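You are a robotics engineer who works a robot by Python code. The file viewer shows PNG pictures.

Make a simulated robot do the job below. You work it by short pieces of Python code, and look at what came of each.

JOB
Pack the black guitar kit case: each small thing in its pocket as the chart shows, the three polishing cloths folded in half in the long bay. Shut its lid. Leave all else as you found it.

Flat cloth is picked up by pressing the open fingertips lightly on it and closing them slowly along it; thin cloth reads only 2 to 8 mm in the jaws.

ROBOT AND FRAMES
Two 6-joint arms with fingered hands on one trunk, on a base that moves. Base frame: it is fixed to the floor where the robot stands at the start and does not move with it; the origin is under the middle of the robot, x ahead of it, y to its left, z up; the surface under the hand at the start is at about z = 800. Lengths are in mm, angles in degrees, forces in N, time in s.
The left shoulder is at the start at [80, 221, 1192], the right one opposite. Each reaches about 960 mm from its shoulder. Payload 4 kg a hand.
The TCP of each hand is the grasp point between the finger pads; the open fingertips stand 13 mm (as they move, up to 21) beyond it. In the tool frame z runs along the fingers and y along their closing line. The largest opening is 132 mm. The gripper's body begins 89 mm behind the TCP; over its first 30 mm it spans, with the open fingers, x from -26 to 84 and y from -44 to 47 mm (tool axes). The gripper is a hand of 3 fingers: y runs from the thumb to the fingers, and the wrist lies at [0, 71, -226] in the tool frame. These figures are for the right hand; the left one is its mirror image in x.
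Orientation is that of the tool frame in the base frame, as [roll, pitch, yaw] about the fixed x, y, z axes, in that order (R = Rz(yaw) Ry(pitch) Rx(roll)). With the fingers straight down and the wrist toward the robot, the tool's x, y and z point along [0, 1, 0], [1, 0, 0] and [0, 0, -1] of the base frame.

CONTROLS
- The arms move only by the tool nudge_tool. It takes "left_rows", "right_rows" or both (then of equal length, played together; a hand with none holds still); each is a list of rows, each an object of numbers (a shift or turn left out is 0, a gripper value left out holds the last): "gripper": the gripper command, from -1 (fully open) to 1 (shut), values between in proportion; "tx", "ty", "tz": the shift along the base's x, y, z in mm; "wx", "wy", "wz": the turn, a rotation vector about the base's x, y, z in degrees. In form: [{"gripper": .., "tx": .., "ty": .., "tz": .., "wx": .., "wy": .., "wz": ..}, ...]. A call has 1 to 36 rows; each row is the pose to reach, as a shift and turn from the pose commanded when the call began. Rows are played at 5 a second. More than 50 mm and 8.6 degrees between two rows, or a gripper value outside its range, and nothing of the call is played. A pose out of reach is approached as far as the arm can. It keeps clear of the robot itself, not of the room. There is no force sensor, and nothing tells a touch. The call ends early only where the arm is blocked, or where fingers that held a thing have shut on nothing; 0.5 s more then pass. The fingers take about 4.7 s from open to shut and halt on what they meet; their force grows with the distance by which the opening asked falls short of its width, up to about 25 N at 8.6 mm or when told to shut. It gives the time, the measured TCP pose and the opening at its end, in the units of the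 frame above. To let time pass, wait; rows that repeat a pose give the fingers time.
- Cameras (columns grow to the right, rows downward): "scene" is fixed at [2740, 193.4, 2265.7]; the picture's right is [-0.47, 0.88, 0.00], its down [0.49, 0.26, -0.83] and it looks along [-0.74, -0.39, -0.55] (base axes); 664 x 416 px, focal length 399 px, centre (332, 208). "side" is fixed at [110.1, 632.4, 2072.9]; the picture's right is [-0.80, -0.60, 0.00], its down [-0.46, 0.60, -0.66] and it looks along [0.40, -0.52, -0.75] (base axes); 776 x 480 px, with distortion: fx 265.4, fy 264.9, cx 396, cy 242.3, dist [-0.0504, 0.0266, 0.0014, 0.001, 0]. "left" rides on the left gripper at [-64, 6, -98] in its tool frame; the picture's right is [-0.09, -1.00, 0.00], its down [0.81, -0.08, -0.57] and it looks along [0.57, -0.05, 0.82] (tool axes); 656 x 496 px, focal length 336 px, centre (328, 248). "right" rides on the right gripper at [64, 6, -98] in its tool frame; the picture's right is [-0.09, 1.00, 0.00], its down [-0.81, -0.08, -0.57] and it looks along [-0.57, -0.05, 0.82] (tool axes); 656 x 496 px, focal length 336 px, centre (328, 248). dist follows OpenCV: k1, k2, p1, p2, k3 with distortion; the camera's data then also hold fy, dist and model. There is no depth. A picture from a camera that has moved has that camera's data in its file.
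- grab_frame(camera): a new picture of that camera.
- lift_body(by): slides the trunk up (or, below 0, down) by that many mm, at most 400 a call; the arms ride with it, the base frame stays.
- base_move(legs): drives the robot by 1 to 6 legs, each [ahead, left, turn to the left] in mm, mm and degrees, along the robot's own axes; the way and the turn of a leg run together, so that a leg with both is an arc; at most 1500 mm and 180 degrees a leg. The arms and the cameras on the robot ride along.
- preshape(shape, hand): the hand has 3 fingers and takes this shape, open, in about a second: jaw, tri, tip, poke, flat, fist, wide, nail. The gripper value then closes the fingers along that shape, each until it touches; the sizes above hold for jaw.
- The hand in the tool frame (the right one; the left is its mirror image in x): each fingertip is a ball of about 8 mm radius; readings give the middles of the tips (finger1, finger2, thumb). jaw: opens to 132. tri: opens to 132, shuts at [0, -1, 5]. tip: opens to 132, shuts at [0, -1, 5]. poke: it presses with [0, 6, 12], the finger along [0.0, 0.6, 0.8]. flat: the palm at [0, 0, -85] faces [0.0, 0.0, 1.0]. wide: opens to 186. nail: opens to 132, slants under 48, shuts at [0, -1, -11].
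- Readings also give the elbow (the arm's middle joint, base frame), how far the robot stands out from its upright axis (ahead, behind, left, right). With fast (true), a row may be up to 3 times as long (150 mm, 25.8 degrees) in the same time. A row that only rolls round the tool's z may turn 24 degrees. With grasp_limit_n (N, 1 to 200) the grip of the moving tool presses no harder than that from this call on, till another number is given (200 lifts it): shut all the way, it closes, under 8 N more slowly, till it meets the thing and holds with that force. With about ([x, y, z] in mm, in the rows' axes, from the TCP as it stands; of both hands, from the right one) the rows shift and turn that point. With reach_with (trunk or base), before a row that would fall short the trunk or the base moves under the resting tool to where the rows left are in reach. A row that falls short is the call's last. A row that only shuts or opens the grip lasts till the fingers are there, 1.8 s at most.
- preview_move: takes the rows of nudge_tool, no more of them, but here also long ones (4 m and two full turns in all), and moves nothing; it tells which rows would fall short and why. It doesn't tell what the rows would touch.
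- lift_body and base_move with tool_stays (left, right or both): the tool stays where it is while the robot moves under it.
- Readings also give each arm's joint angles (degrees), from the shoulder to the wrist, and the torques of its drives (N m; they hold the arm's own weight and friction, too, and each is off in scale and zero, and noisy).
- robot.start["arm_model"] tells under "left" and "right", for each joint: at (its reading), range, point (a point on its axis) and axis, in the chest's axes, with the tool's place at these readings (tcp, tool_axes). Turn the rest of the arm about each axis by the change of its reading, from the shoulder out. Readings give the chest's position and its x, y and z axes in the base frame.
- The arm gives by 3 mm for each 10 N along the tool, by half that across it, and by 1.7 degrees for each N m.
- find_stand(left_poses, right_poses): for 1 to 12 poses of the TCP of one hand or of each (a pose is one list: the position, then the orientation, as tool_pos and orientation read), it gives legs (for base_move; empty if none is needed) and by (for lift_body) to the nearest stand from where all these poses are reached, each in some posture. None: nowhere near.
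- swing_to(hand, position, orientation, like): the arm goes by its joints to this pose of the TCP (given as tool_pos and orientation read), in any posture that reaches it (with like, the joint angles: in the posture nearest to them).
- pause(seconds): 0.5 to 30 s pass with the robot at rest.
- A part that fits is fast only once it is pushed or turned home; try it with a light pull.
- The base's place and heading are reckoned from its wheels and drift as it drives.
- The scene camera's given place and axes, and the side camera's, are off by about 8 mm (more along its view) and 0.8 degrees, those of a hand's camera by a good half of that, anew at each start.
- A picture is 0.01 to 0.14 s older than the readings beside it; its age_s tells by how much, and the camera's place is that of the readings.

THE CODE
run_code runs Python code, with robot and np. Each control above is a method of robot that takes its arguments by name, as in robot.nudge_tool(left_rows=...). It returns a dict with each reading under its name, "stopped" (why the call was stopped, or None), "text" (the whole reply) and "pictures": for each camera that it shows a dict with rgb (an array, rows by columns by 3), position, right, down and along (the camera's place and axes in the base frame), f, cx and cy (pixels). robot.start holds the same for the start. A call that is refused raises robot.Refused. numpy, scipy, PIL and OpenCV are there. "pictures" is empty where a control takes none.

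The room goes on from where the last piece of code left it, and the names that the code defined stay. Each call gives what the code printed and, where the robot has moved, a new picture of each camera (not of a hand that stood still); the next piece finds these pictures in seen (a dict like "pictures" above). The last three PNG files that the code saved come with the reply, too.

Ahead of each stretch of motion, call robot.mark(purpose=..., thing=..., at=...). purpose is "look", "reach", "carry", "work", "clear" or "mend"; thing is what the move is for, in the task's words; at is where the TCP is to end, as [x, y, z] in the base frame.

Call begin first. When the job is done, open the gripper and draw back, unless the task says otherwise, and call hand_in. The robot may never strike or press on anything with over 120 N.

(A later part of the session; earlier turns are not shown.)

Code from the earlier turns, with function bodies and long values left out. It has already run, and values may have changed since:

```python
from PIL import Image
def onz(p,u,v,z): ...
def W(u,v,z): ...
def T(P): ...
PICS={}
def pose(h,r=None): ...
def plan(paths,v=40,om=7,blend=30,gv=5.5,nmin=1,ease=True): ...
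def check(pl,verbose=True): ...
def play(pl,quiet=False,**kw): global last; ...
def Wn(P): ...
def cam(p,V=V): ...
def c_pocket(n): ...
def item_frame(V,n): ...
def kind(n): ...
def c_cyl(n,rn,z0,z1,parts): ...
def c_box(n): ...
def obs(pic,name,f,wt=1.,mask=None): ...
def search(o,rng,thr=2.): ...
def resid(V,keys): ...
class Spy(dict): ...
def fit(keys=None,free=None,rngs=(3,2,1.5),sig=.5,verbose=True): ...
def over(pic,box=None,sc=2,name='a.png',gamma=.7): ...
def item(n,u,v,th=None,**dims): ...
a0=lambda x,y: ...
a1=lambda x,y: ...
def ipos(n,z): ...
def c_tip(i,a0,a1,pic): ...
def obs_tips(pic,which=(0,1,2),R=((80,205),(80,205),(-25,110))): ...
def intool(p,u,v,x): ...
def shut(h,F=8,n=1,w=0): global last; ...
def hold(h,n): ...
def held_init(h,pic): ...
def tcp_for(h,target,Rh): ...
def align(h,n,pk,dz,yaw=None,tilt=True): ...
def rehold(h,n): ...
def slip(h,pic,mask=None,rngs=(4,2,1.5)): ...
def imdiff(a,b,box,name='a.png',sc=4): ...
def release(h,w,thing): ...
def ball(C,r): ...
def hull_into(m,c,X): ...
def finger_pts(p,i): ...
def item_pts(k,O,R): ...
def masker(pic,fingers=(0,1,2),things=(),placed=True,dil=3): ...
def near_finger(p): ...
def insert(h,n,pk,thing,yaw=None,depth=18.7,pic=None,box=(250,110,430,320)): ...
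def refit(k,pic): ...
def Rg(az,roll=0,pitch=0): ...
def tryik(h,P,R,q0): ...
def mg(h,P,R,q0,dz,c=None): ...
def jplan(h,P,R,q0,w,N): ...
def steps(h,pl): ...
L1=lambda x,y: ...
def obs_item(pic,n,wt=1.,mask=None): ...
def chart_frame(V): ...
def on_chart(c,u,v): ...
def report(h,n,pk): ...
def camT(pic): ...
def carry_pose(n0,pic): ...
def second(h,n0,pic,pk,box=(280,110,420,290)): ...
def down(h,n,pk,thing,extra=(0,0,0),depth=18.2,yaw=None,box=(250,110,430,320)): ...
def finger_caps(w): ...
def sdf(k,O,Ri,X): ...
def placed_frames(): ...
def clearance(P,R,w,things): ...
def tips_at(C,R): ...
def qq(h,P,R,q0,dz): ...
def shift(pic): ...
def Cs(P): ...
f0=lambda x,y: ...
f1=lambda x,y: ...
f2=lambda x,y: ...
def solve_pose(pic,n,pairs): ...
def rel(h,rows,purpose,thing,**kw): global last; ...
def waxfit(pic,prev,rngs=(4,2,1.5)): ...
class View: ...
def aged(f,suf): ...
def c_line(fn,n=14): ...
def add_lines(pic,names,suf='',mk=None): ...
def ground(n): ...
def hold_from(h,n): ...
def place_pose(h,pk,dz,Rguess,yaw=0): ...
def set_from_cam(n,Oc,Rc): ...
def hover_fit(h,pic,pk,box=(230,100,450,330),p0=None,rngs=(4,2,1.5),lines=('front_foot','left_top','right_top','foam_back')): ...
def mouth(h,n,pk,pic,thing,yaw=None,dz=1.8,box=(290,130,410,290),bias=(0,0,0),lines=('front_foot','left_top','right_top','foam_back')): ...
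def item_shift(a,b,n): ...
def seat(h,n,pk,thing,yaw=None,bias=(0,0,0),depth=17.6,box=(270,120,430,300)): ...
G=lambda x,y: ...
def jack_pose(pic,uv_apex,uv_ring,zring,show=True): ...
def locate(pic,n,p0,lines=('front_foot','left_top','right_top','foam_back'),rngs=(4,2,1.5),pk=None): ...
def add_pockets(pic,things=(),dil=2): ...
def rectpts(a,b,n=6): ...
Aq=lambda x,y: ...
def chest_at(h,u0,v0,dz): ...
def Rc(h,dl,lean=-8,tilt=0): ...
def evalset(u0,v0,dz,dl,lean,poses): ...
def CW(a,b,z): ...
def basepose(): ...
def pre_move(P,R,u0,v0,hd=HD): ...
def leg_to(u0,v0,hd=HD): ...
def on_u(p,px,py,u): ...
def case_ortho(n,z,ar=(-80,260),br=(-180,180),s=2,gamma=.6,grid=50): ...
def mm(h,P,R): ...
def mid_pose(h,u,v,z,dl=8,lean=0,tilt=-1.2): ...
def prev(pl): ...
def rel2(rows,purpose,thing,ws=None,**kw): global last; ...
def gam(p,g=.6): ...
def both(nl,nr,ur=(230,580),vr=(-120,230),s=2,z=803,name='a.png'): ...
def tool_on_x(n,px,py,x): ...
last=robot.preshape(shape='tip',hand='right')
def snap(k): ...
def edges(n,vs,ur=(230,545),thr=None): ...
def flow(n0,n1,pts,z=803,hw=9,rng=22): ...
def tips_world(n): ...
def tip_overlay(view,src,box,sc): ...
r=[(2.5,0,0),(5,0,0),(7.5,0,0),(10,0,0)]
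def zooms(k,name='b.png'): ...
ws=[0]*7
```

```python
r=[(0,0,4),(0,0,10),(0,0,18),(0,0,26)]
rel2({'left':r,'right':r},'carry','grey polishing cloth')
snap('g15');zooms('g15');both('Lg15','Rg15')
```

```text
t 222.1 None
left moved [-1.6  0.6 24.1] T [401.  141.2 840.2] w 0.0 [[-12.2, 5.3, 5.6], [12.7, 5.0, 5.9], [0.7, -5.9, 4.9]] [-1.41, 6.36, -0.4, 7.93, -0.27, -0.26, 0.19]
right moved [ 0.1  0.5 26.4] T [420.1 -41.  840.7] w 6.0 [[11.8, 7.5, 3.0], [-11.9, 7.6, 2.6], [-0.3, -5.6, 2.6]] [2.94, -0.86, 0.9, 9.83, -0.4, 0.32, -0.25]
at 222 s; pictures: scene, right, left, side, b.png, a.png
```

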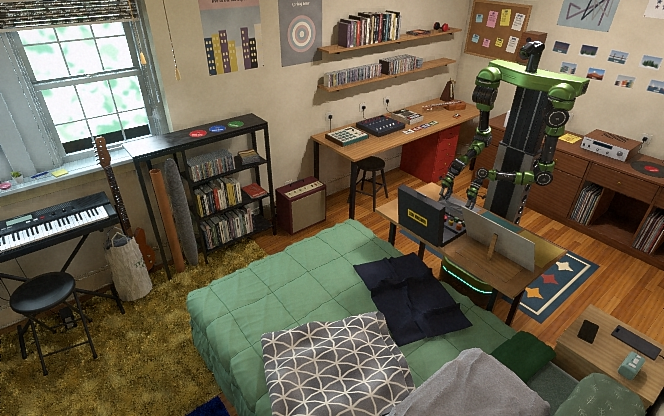

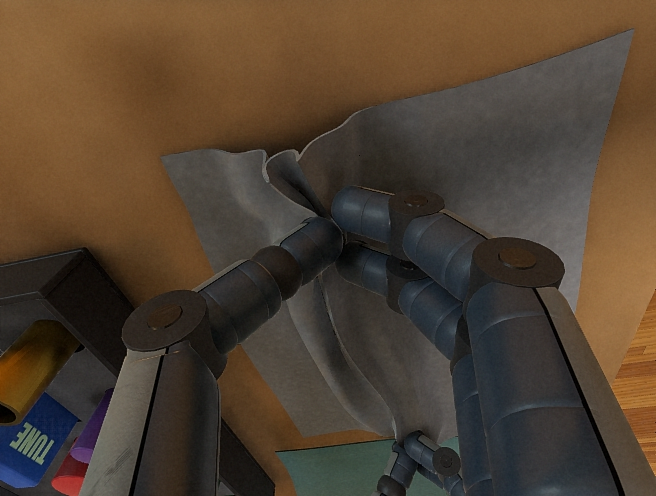

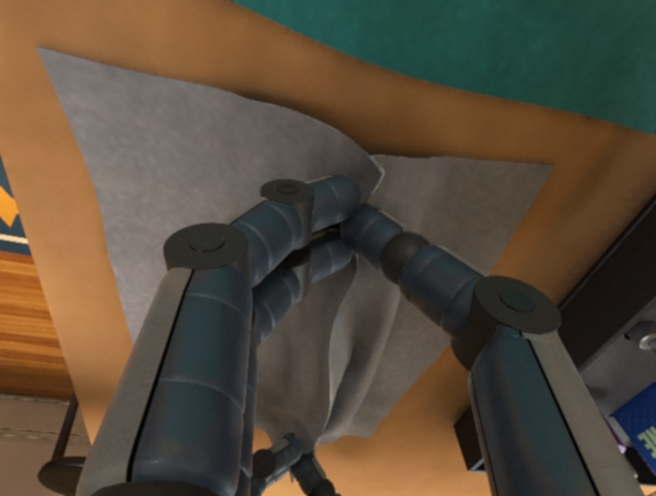

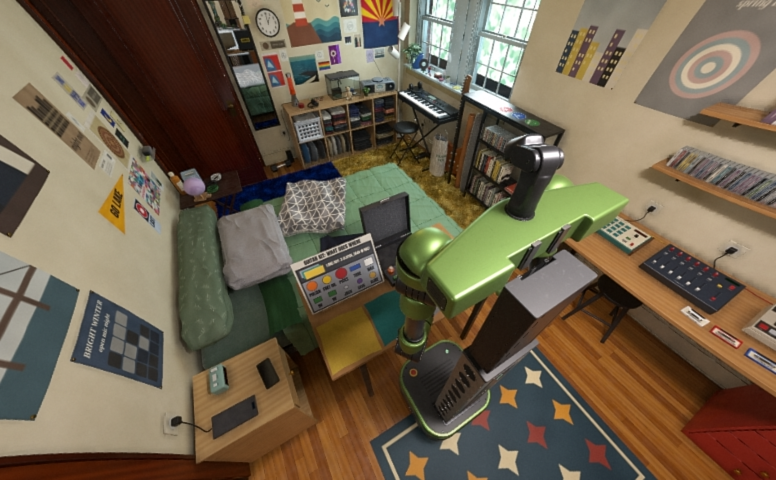

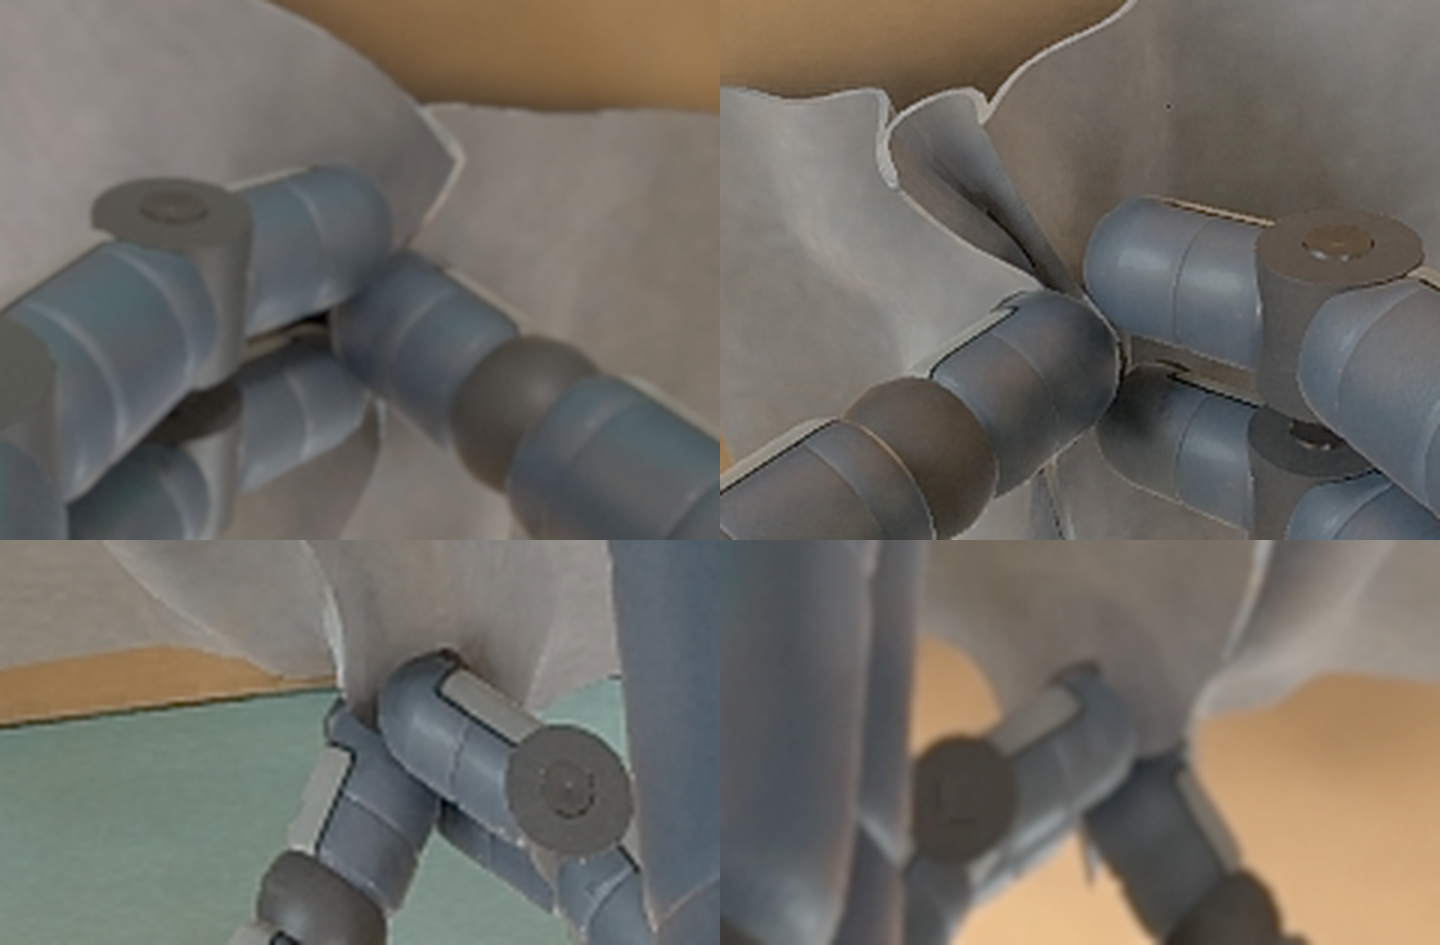

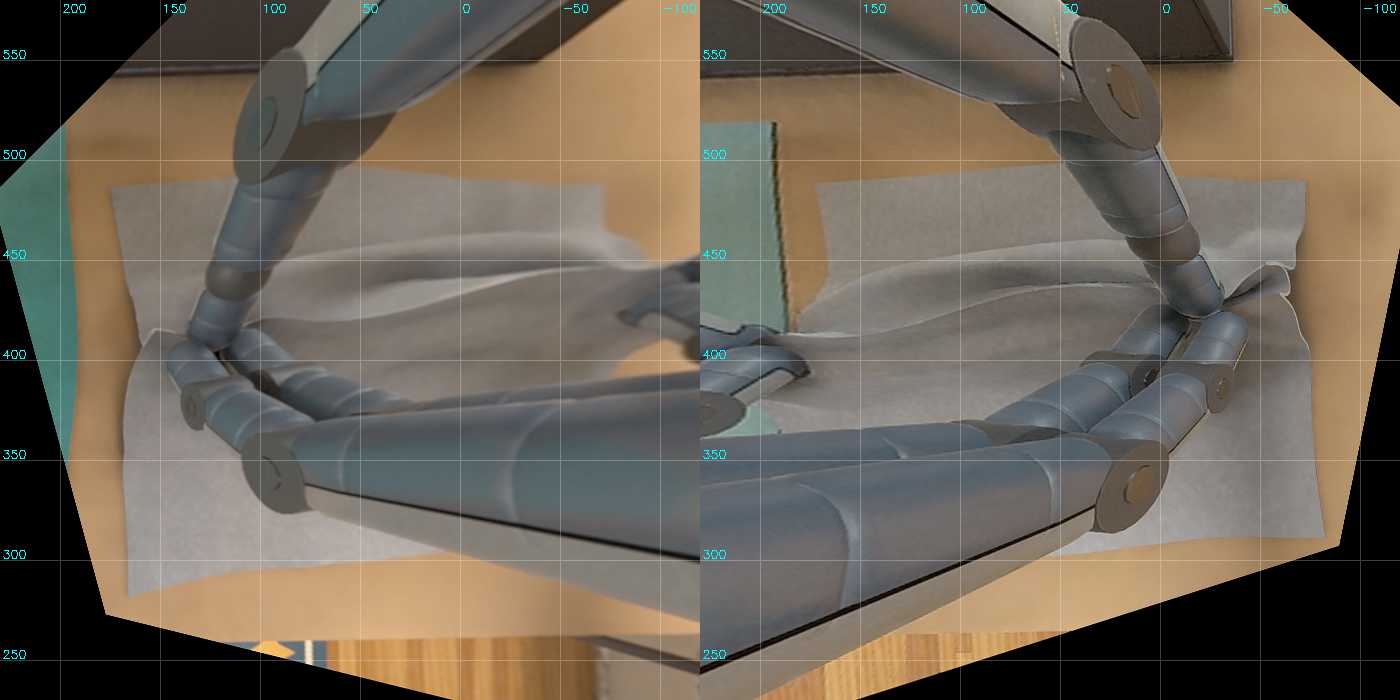

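```python
def bay(h,a,z,tilt,bl=82,sp=184,lean=-8,dl=11):
    R=Rc(h,dl,lean,tilt);b=bl if h=='left' else bl-sp
    return CW(a,b,z)-R@[0,0,9]-[0,0,9],R     # z is the TCP height of an upright hand; (a,b) is where the pinch is
paths={}
for h in('left','right'):
    P0,R0=pose(h);t=T(P0)
    paths[h]=[(W(425,t[1]+6,935),Rc(h,9,-2,2),0),(W(480,t[1]+22,1015),Rc(h,10,-5,5),0),bay(h,75,1018,10)+(0,),bay(h,207,985,12)+(0,)]
pl=plan(paths,v=34,blend=45)
check(pl);prev(pl)
for a,b in zip(pl['left'],pl['right']): print(T(a[0]).round(),T(b[0]).round(),round(np.linalg.norm(a[0]-b[0])))
for h in('left','right'):
    for a in(95,100):
        print(h,a,[clearance(*bay(h,a,825,0),w,placed_frames()) for w in(0,22)])
```

```text
left 18 rows; margin 26 err 0.0 elbow z 1110 q [ -23.5   34.     0.    62.3  -37.4  -57.4 -137.3]
right 18 rows; margin 12 err 0.0 elbow z 1110 q [  -5.6   23.6    0.    78.7   -7.3  -49.4 -158.4]
every row is in reach
[405. 142. 854.] [421. -40. 855.] 183
[411. 144. 880.] [422. -38. 881.] 183
[420. 146. 911.] [425. -36. 911.] 182
[432. 149. 940.] [433. -33. 940.] 182
[448. 154. 968.] [448. -28. 968.] 182
[467. 159. 993.] [467. -23. 993.] 182
[ 492.  165. 1010.] [ 493.  -17. 1010.] 182
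[ 522.  171. 1016.] [ 523.  -12. 1016.] 183
[ 553.  177. 1016.] [ 555.   -6. 1016.] 183
[ 583.  182. 1017.] [ 586.   -1. 1017.] 183
[ 613.  188. 1017.] [ 617.    4. 1017.] 183
[ 644.  193. 1017.] [ 649.    9. 1017.] 184
[ 675.  197. 1014.] [ 680.   13. 1014.] 184
[ 706.  199. 1008.] [ 712.   15. 1008.] 184
[ 737.  200. 1000.] [ 742.   16. 1000.] 184
[768. 201. 992.] [773.  17. 992.] 184
[789. 201. 987.] [794.  17. 987.] 184
[798. 202. 985.] [804.  18. 985.] 184
left 95 [{'oil': [12.8, 16.8, 59.1], 'polish': [41.0, 20.7, 58.9]}, {'oil': [7.1, 11.6, 70.0], 'polish': [39.0, 17.2, 68.3]}]
left 100 [{'oil': [17.0, 20.1, 63.9], 'polish': [43.6, 24.1, 63.6]}, {'oil': [11.7, 15.2, 74.8], 'polish': [41.5, 20.4, 73.1]}]
right 95 [{'wax': [9.5, 16.6, 56.5], 'tuner': [31.4, 17.5, 67.7]}, {'wax': [3.3, 11.5, 67.3], 'tuner': [28.0, 12.2, 78.5]}]
right 100 [{'wax': [13.7, 20.5, 61.5], 'tuner': [33.9, 21.7, 72.3]}, {'wax': [7.8, 15.5, 72.3], 'tuner': [30.0, 16.2, 83.2]}]
at 222 s; pictures: scene, side
```

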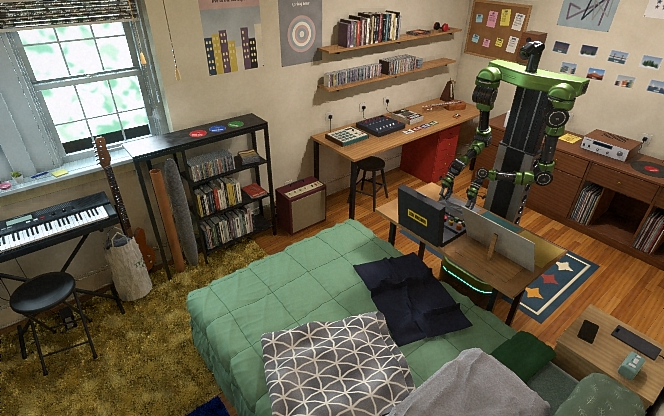

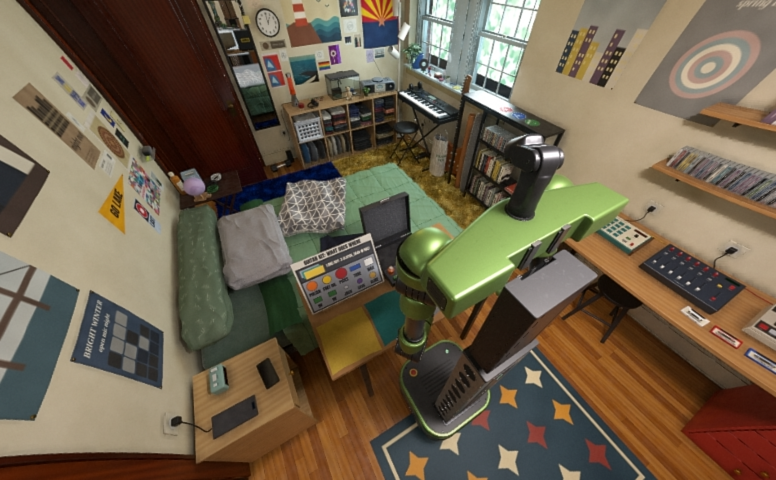

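```python
robot.mark(purpose='carry',thing='grey polishing cloth',at=pl['right'][-1][0].round(1).tolist())
play(pl)
for h in('left','right'): print(h,last[h+'_fingertips'])
snap('g16')
Image.fromarray(np.hstack([gam(PICS['Lg16'])['rgb'],gam(PICS['Rg16'])['rgb']])).resize((1968,744),Image.LANCZOS).save('a.png')
```

```text
t 226.3 stopped: None
  left T [798.  201.3 984.3] miss [-0.3 -0.3 -0.5] [0.1 0.2 0.2] w 0.0 q [ -24.   34.    0.   63.  -37.  -58. -137.]
  right T [804.2  17.8 984.1] miss [ 0.5 -0.1 -0.6] [0.1 0.1 0.2] w 5.8 q [  -6.   23.    0.   79.   -7.  -50. -159.]
left [[-12.2, 5.3, 5.6], [12.7, 5.0, 5.9], [0.7, -5.9, 4.9]]
right [[11.8, 7.5, 3.0], [-11.9, 7.6, 2.6], [-0.1, -6.1, 0.6]]
at 227 s; pictures: scene, right, left, side, a.png
```

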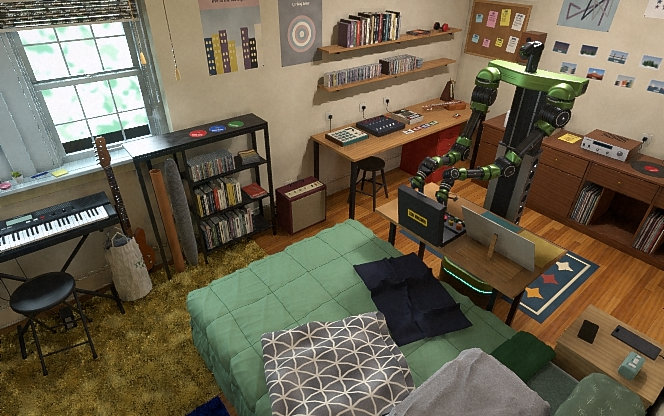

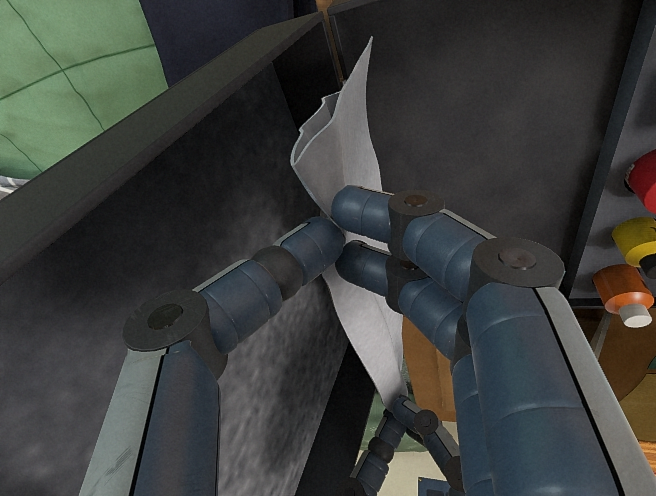

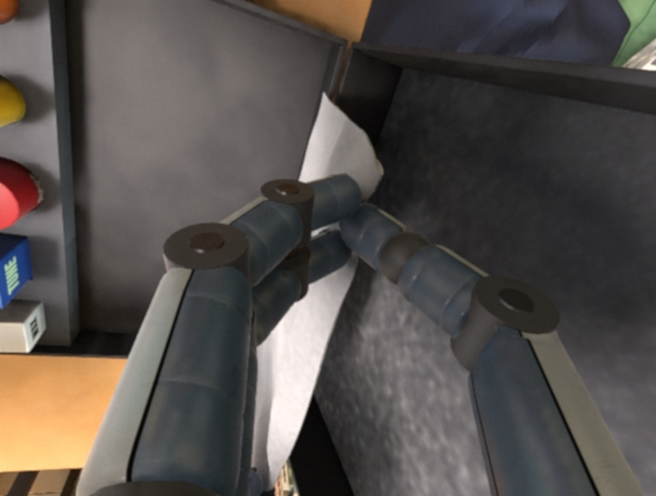

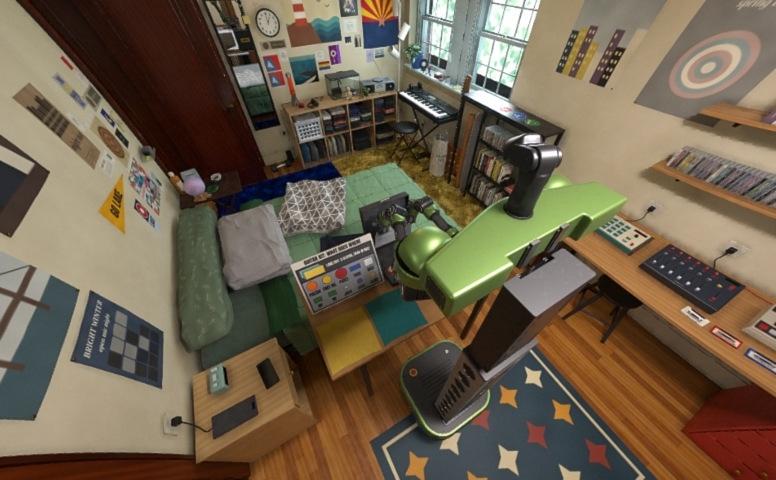

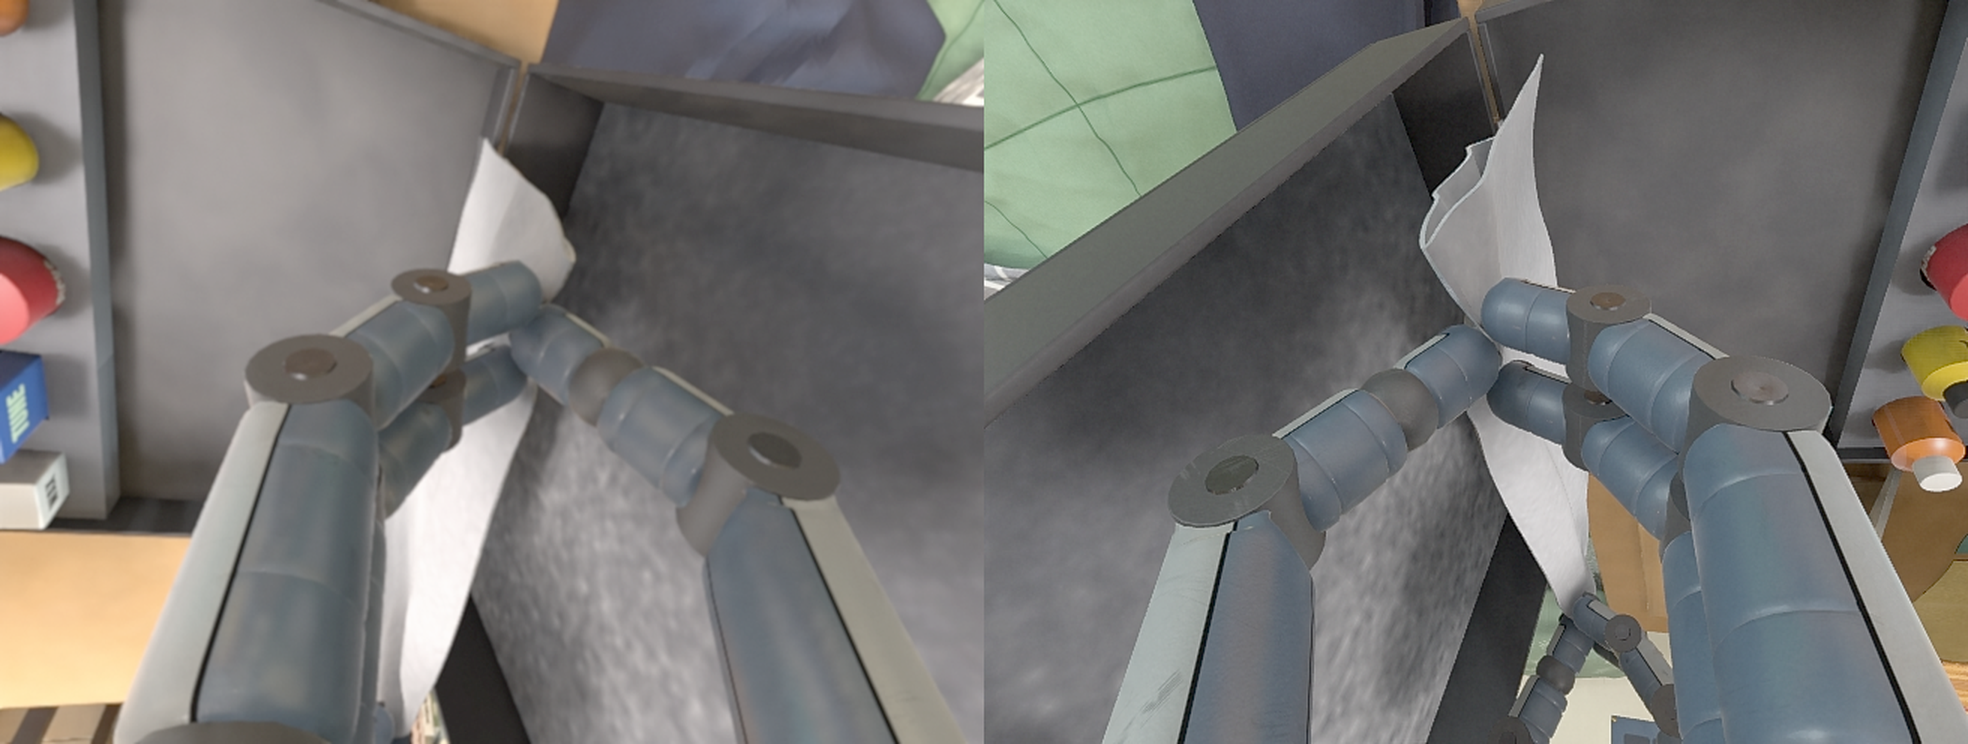

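```python
Image.fromarray(np.hstack([case_ortho('Lg16',836,(0,280),(-180,180)),case_ortho('Rg16',836,(0,280),(-180,180))])).save('a.png')
Image.fromarray(np.hstack([case_ortho('Lg16',808,(0,280),(-180,180)),case_ortho('Rg16',808,(0,280),(-180,180))])).save('b.png')
for z in(850,860,870,880): print(z,Cs(onz(cam(PICS['Lg16']),324,92,z)).round(),Cs(onz(cam(PICS['Rg16']),372,36,z)).round(),Cs(onz(cam(PICS['Rg16']),323,97,z)).round())
```

```text
850 [213. 117. 850.] [ 201. -133.  850.] [ 238. -107.  850.]
860 [211. 117. 860.] [ 199. -135.  860.] [ 235. -110.  860.]
870 [209. 118. 870.] [ 198. -137.  870.] [ 232. -114.  870.]
880 [207. 118. 880.] [ 196. -140.  880.] [ 229. -117.  880.]
at 227 s; pictures: a.png, b.png
```

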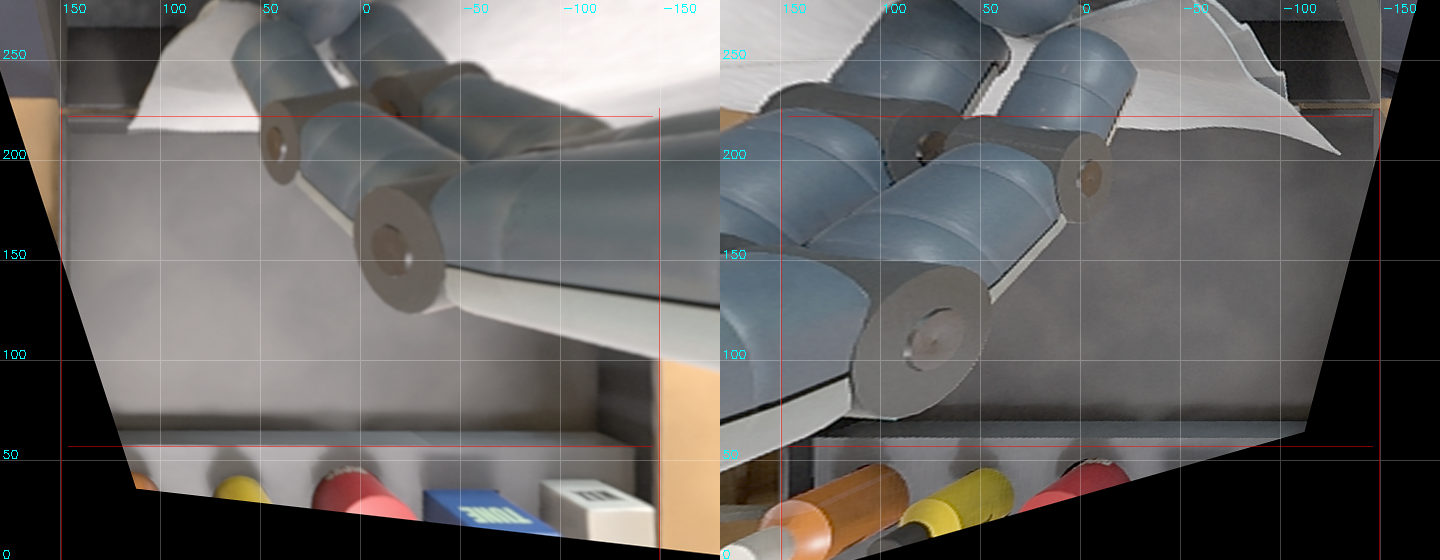

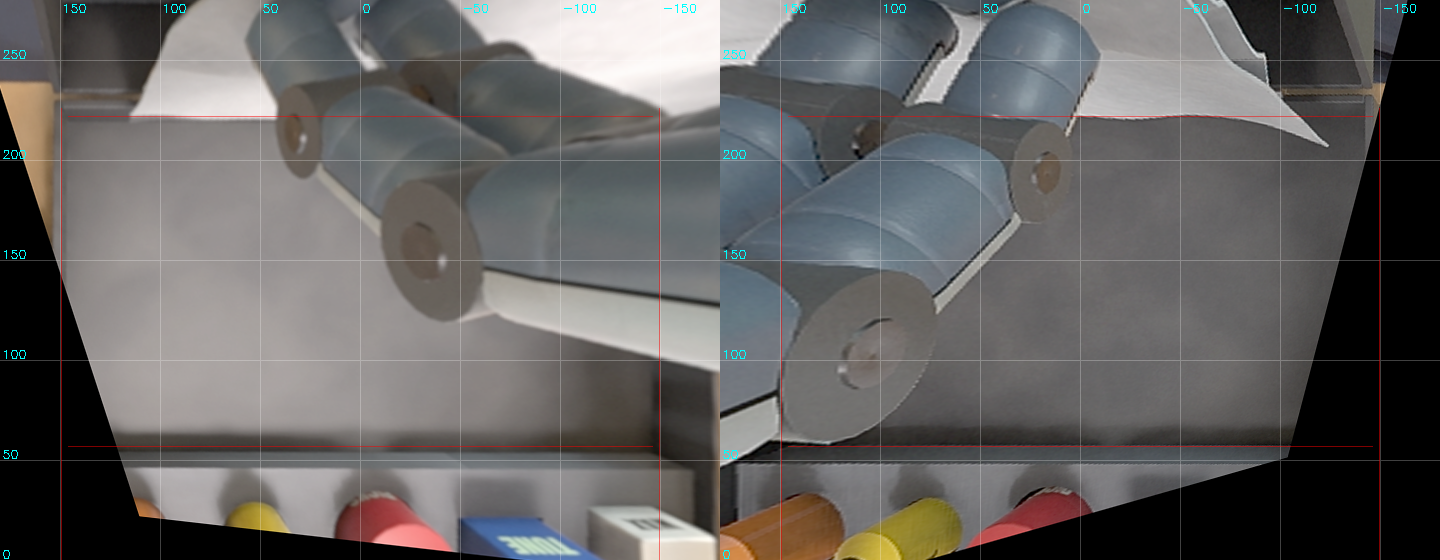

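```python
def lay_plan(dz=0,bl=85,sp=184,aend=98,v=17,first=[]):
    wp=[(214,960,12),(211,941,11),(195,926,10),(150,880,5),(111,839,1),(aend,826,0)]
    return plan({h:[x for x in (first[h] if first else [])]+[bay(h,a,z+dz,t,bl,sp)+(0,) for a,z,t in wp] for h in('left','right')},v=v,blend=10)
pl=lay_plan();check(pl)
if prev(pl):
    robot.mark(purpose='work',thing='grey polishing cloth',at=pl['right'][-1][0].round(1).tolist())
    play(pl)
    snap('g17')
    Image.fromarray(np.hstack([case_ortho('Lg17',811,(0,260),(-180,180),gamma=.8),case_ortho('Rg17',811,(0,260),(-180,180),gamma=.8)])).save('a.png')
```

```text
left 14 rows; margin 35 err 0.0 elbow z 1165 q [ -25.9   26.4    0.    51.1  -37.   -52.3 -129.2]
right 14 rows; margin 14 err 0.0 elbow z 1129 q [  -6.7   14.1    0.    69.5   -8.2  -42.9 -155.5]
every row is in reach
t 230.6 stopped: None
  left T [691.6 201.2 826.9] miss [ 0.6 -0.2  1. ] [-0.1 -0.4 -0.2] w 0.0 q [ -26.   26.    0.   51.  -37.  -52. -129.]
  right T [695.8  17.  826.7] miss [-0.8  0.   0.8] [-0.3 -0.1 -0.3] w 5.2 q [  -7.   14.    0.   70.   -9.  -43. -155.]
at 231 s; pictures: scene, right, left, side, a.png
```

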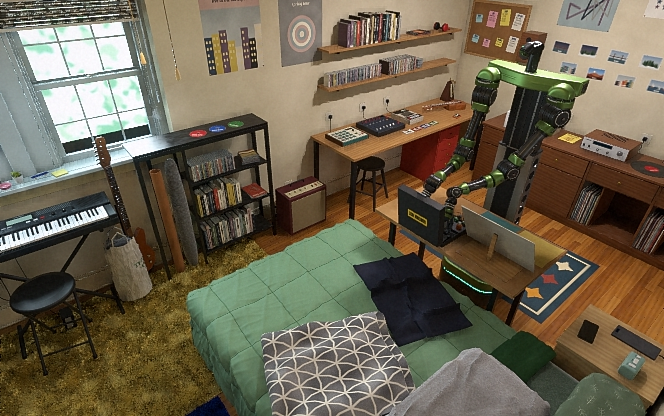

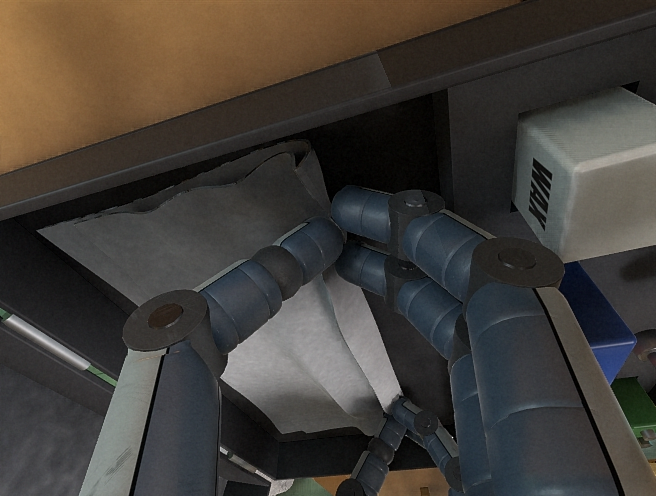

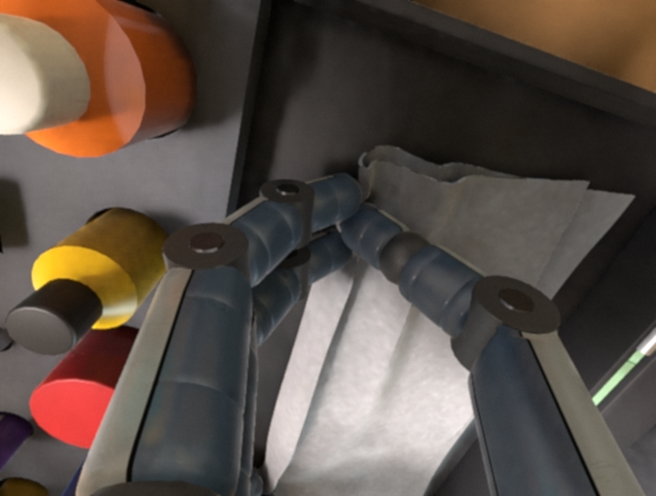

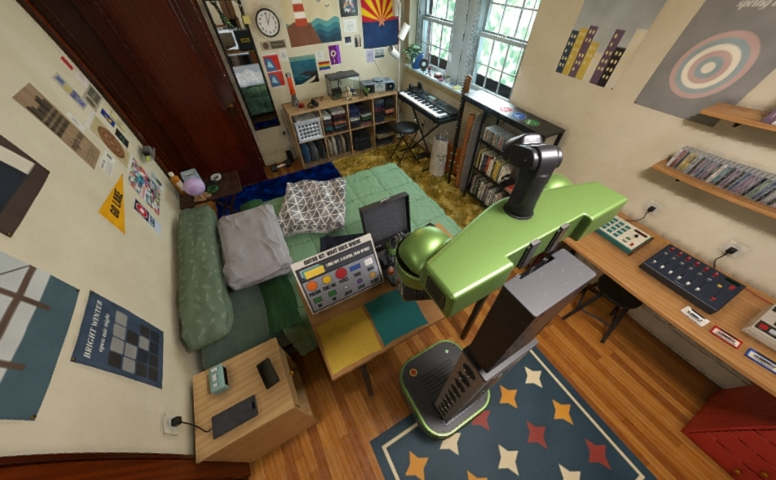

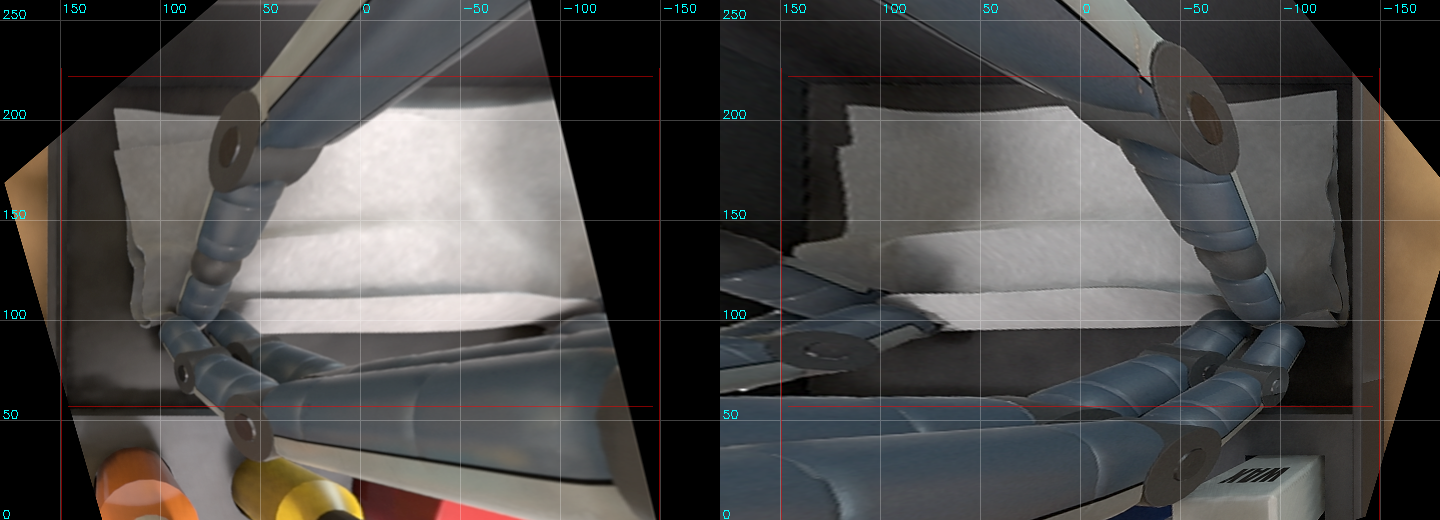

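```python
ws=[12,18,20,20,20,22,24,26]
r=[(.5,0,1),(1,0,2),(1.5,0,3),(2,0,4),(2,0,8),(3,0,20),(4,0,40),(4,0,62)]
rel2({'left':r,'right':r},'clear','grey polishing cloth',ws=ws)
snap('g18')
def bayview(k,z=811,name='a.png',g=.8): Image.fromarray(np.hstack([case_ortho('L'+k,z,(0,260),(-180,180),gamma=g),case_ortho('R'+k,z,(0,260),(-180,180),gamma=g)])).save(name)
bayview('g18')
```

```text
t 232.6 None
left moved [ 3.9  0.2 61.6] T [695.5 201.4 888.5] w 25.8 [[-12.1, 20.4, 5.2], [11.5, 21.1, 5.0], [0.0, -22.1, 4.3]] [-0.76, 18.59, -0.3, 7.79, -0.13, -0.13, 0.2]
right moved [ 3.7 -0.5 62. ] T [699.5  16.4 888.7] w 24.2 [[12.4, 20.8, 4.7], [-11.7, 20.9, 5.5], [-0.6, -21.7, 5.3]] [2.72, 9.79, 0.9, 9.87, -0.23, 0.4, -0.2]
at 233 s; pictures: scene, right, left, side, a.png
```

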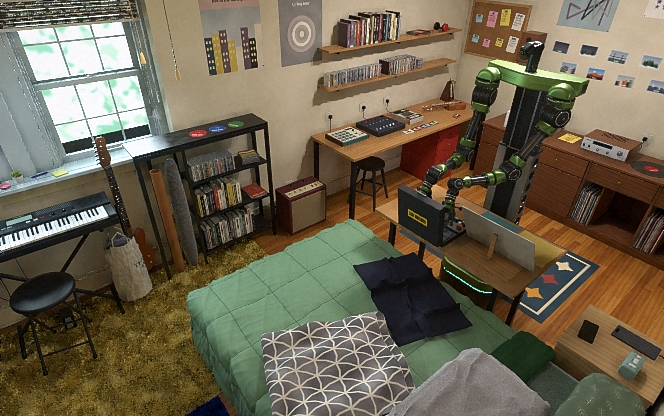

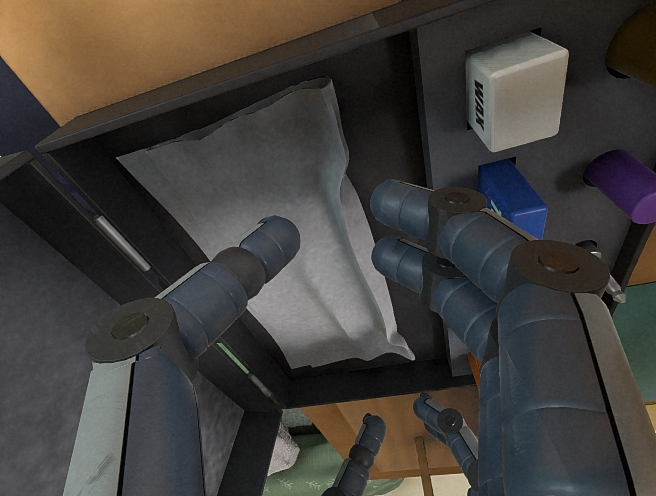

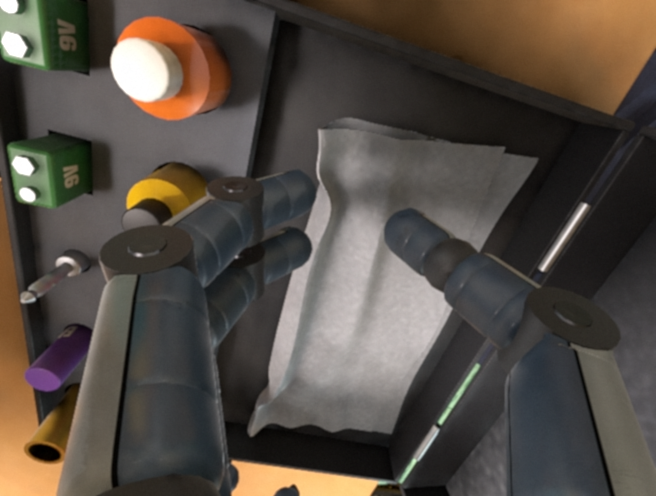

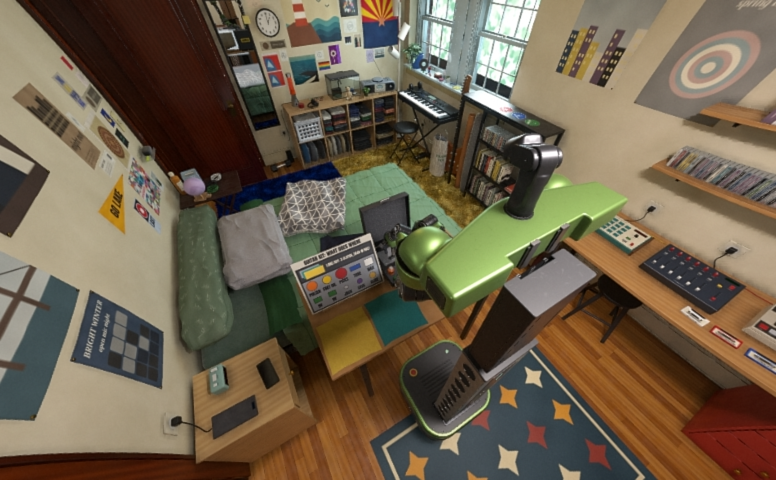

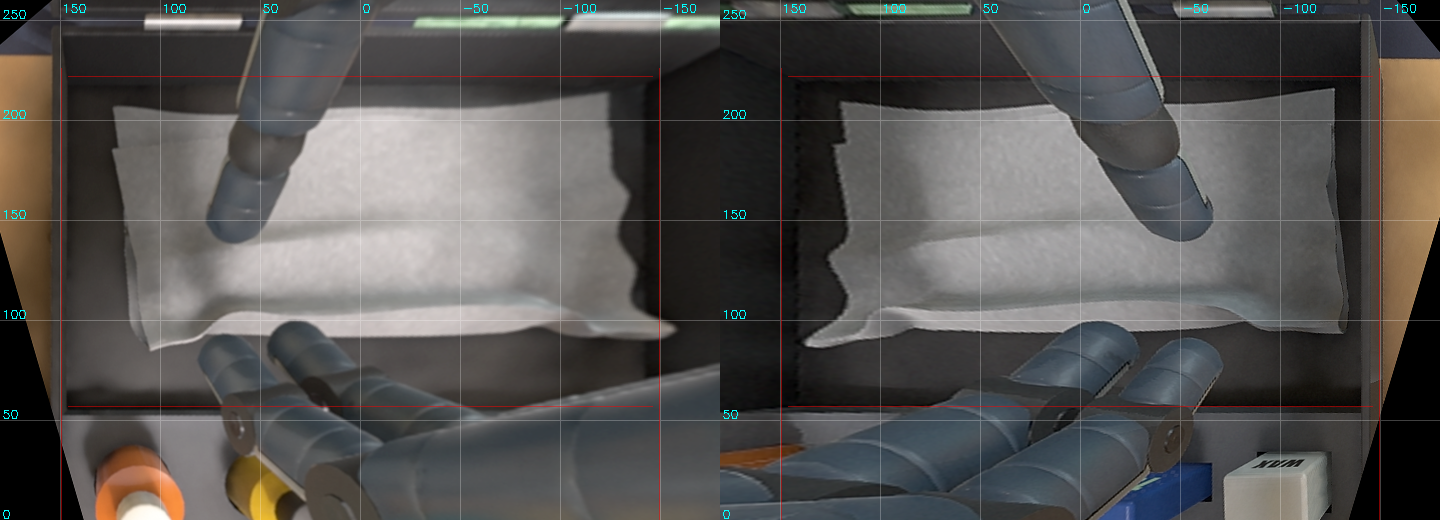

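```python
for dl,lean in[(12,-8),(12,-4),(14,-4),(16,-4),(16,0),(18,0),(20,0),(14,-6)]:
    s='dl %d lean %d: '%(dl,lean)
    for nm,(u,vc,z,tilt) in dict(teal=(402,320,815,0),teal2=(378,320,815,0),hov=(402,320,885,0),tup=(400,300,935,0),tup2=(470,230,1015,4)).items():
        s+=nm+' '+mm('left',W(u,vc+92,z),Rc('left',dl,lean,tilt))+mm('right',W(u,vc-92,z),Rc('right',6,0,tilt))+' | '
    print(s)
```

```text
dl 12 lean -8: teal  16(j7) 44(j6) | teal2  17(j7) 42(j6) | hov  10(j7) 35(j6) | tup  14(j7) 29(j6) | tup2  14(j4) 21(j4) | 
dl 12 lean -4: teal   9(j7) 44(j6) | teal2   9(j7) 42(j6) | hov   5(j7) 35(j6) | tup  10(j7) 29(j6) | tup2  13(j4) 21(j4) | 
dl 14 lean -4: teal  13(j7) 44(j6) | teal2  13(j7) 42(j6) | hov   9(j7) 35(j6) | tup  13(j7) 29(j6) | tup2  13(j4) 21(j4) | 
dl 16 lean -4: teal  16(j7) 44(j6) | teal2  17(j7) 42(j6) | hov  12(j7) 35(j6) | tup  16(j7) 29(j6) | tup2  13(j4) 21(j4) | 
dl 16 lean 0: teal   9(j7) 44(j6) | teal2   8(j7) 42(j6) | hov   6(j7) 35(j6) | tup  12(j7) 29(j6) | tup2  12(j4) 21(j4) | 
dl 18 lean 0: teal  13(j7) 44(j6) | teal2  13(j7) 42(j6) | hov  10(j7) 35(j6) | tup  15(j7) 29(j6) | tup2  12(j4) 21(j4) | 
dl 20 lean 0: teal  17(j7) 44(j6) | teal2  17(j7) 42(j6) | hov  13(j7) 35(j6) | tup  17(j4) 29(j6) | tup2  13(j4) 21(j4) | 
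dl 14 lean -6: teal  16(j7) 44(j6) | teal2  17(j7) 42(j6) | hov  11(j7) 35(j6) | tup  15(j7) 29(j6) | tup2  14(j4) 21(j4) |
at 233 s; pictures: none, as the robot has not moved
```

```python
paths={}
for h,v1,dl,lean in(('left',411,14,-5),('right',228,4,0)):
    P0,R0=pose(h);t=T(P0)
    paths[h]=[(W(680,t[1],925),R0,30),(W(545,t[1]+25,930),Rc(h,12 if h=='left' else 8,-6 if h=='left' else -4,0),42),(W(403,v1,880),Rc(h,dl,lean,0),58)]
pl=plan(paths,v=40,blend=45);check(pl)
for a,b in zip(pl['left'],pl['right']): print(T(a[0]).round(),T(b[0]).round())
if prev(pl):
    robot.mark(purpose='reach',thing='teal polishing cloth',at=pl['right'][-1][0].round(1).tolist())
    play(pl);snap('t0');both('Lt0','Rt0',(230,580),(150,500))
```

```text
left 13 rows; margin 11 err 0.0 elbow z 1111 q [  -1.   -29.3    0.   120.   -16.8  -52.7 -161. ]
right 13 rows; margin 15 err 0.0 elbow z 1110 q [ -58.9   -5.5    0.   101.4  -36.6  -77.4 -115. ]
[689. 201. 903.] [692.  16. 903.]
[668. 204. 922.] [669.  19. 922.]
[633. 210. 927.] [633.  25. 927.]
[598. 217. 928.] [598.  32. 928.]
[563. 226. 928.] [563.  41. 928.]
[533. 246. 925.] [533.  61. 925.]
[509. 273. 918.] [509.  88. 918.]
[488. 300. 910.] [488. 116. 910.]
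[467. 328. 902.] [467. 144. 902.]
[446. 356. 895.] [446. 172. 895.]
[424. 383. 888.] [424. 200. 888.]
[409. 403. 882.] [409. 220. 882.]
[403. 411. 880.] [403. 228. 880.]
every row is in reach
t 236.3 stopped: None
  left T [402.7 411.1 879.9] miss [-0.2  0.2 -0.1] [0.1 0.4 0.1] w 57.5 q [  -1.  -29.    0.  120.  -17.  -54. -161.]
  right T [403.5 228.3 879.8] miss [ 0.6  0.  -0.2] [ 0.2  0.2 -0.1] w 57.0 q [ -58.   -5.    0.  101.  -36.  -77. -115.]
at 236 s; pictures: scene, right, left, side, a.png
```

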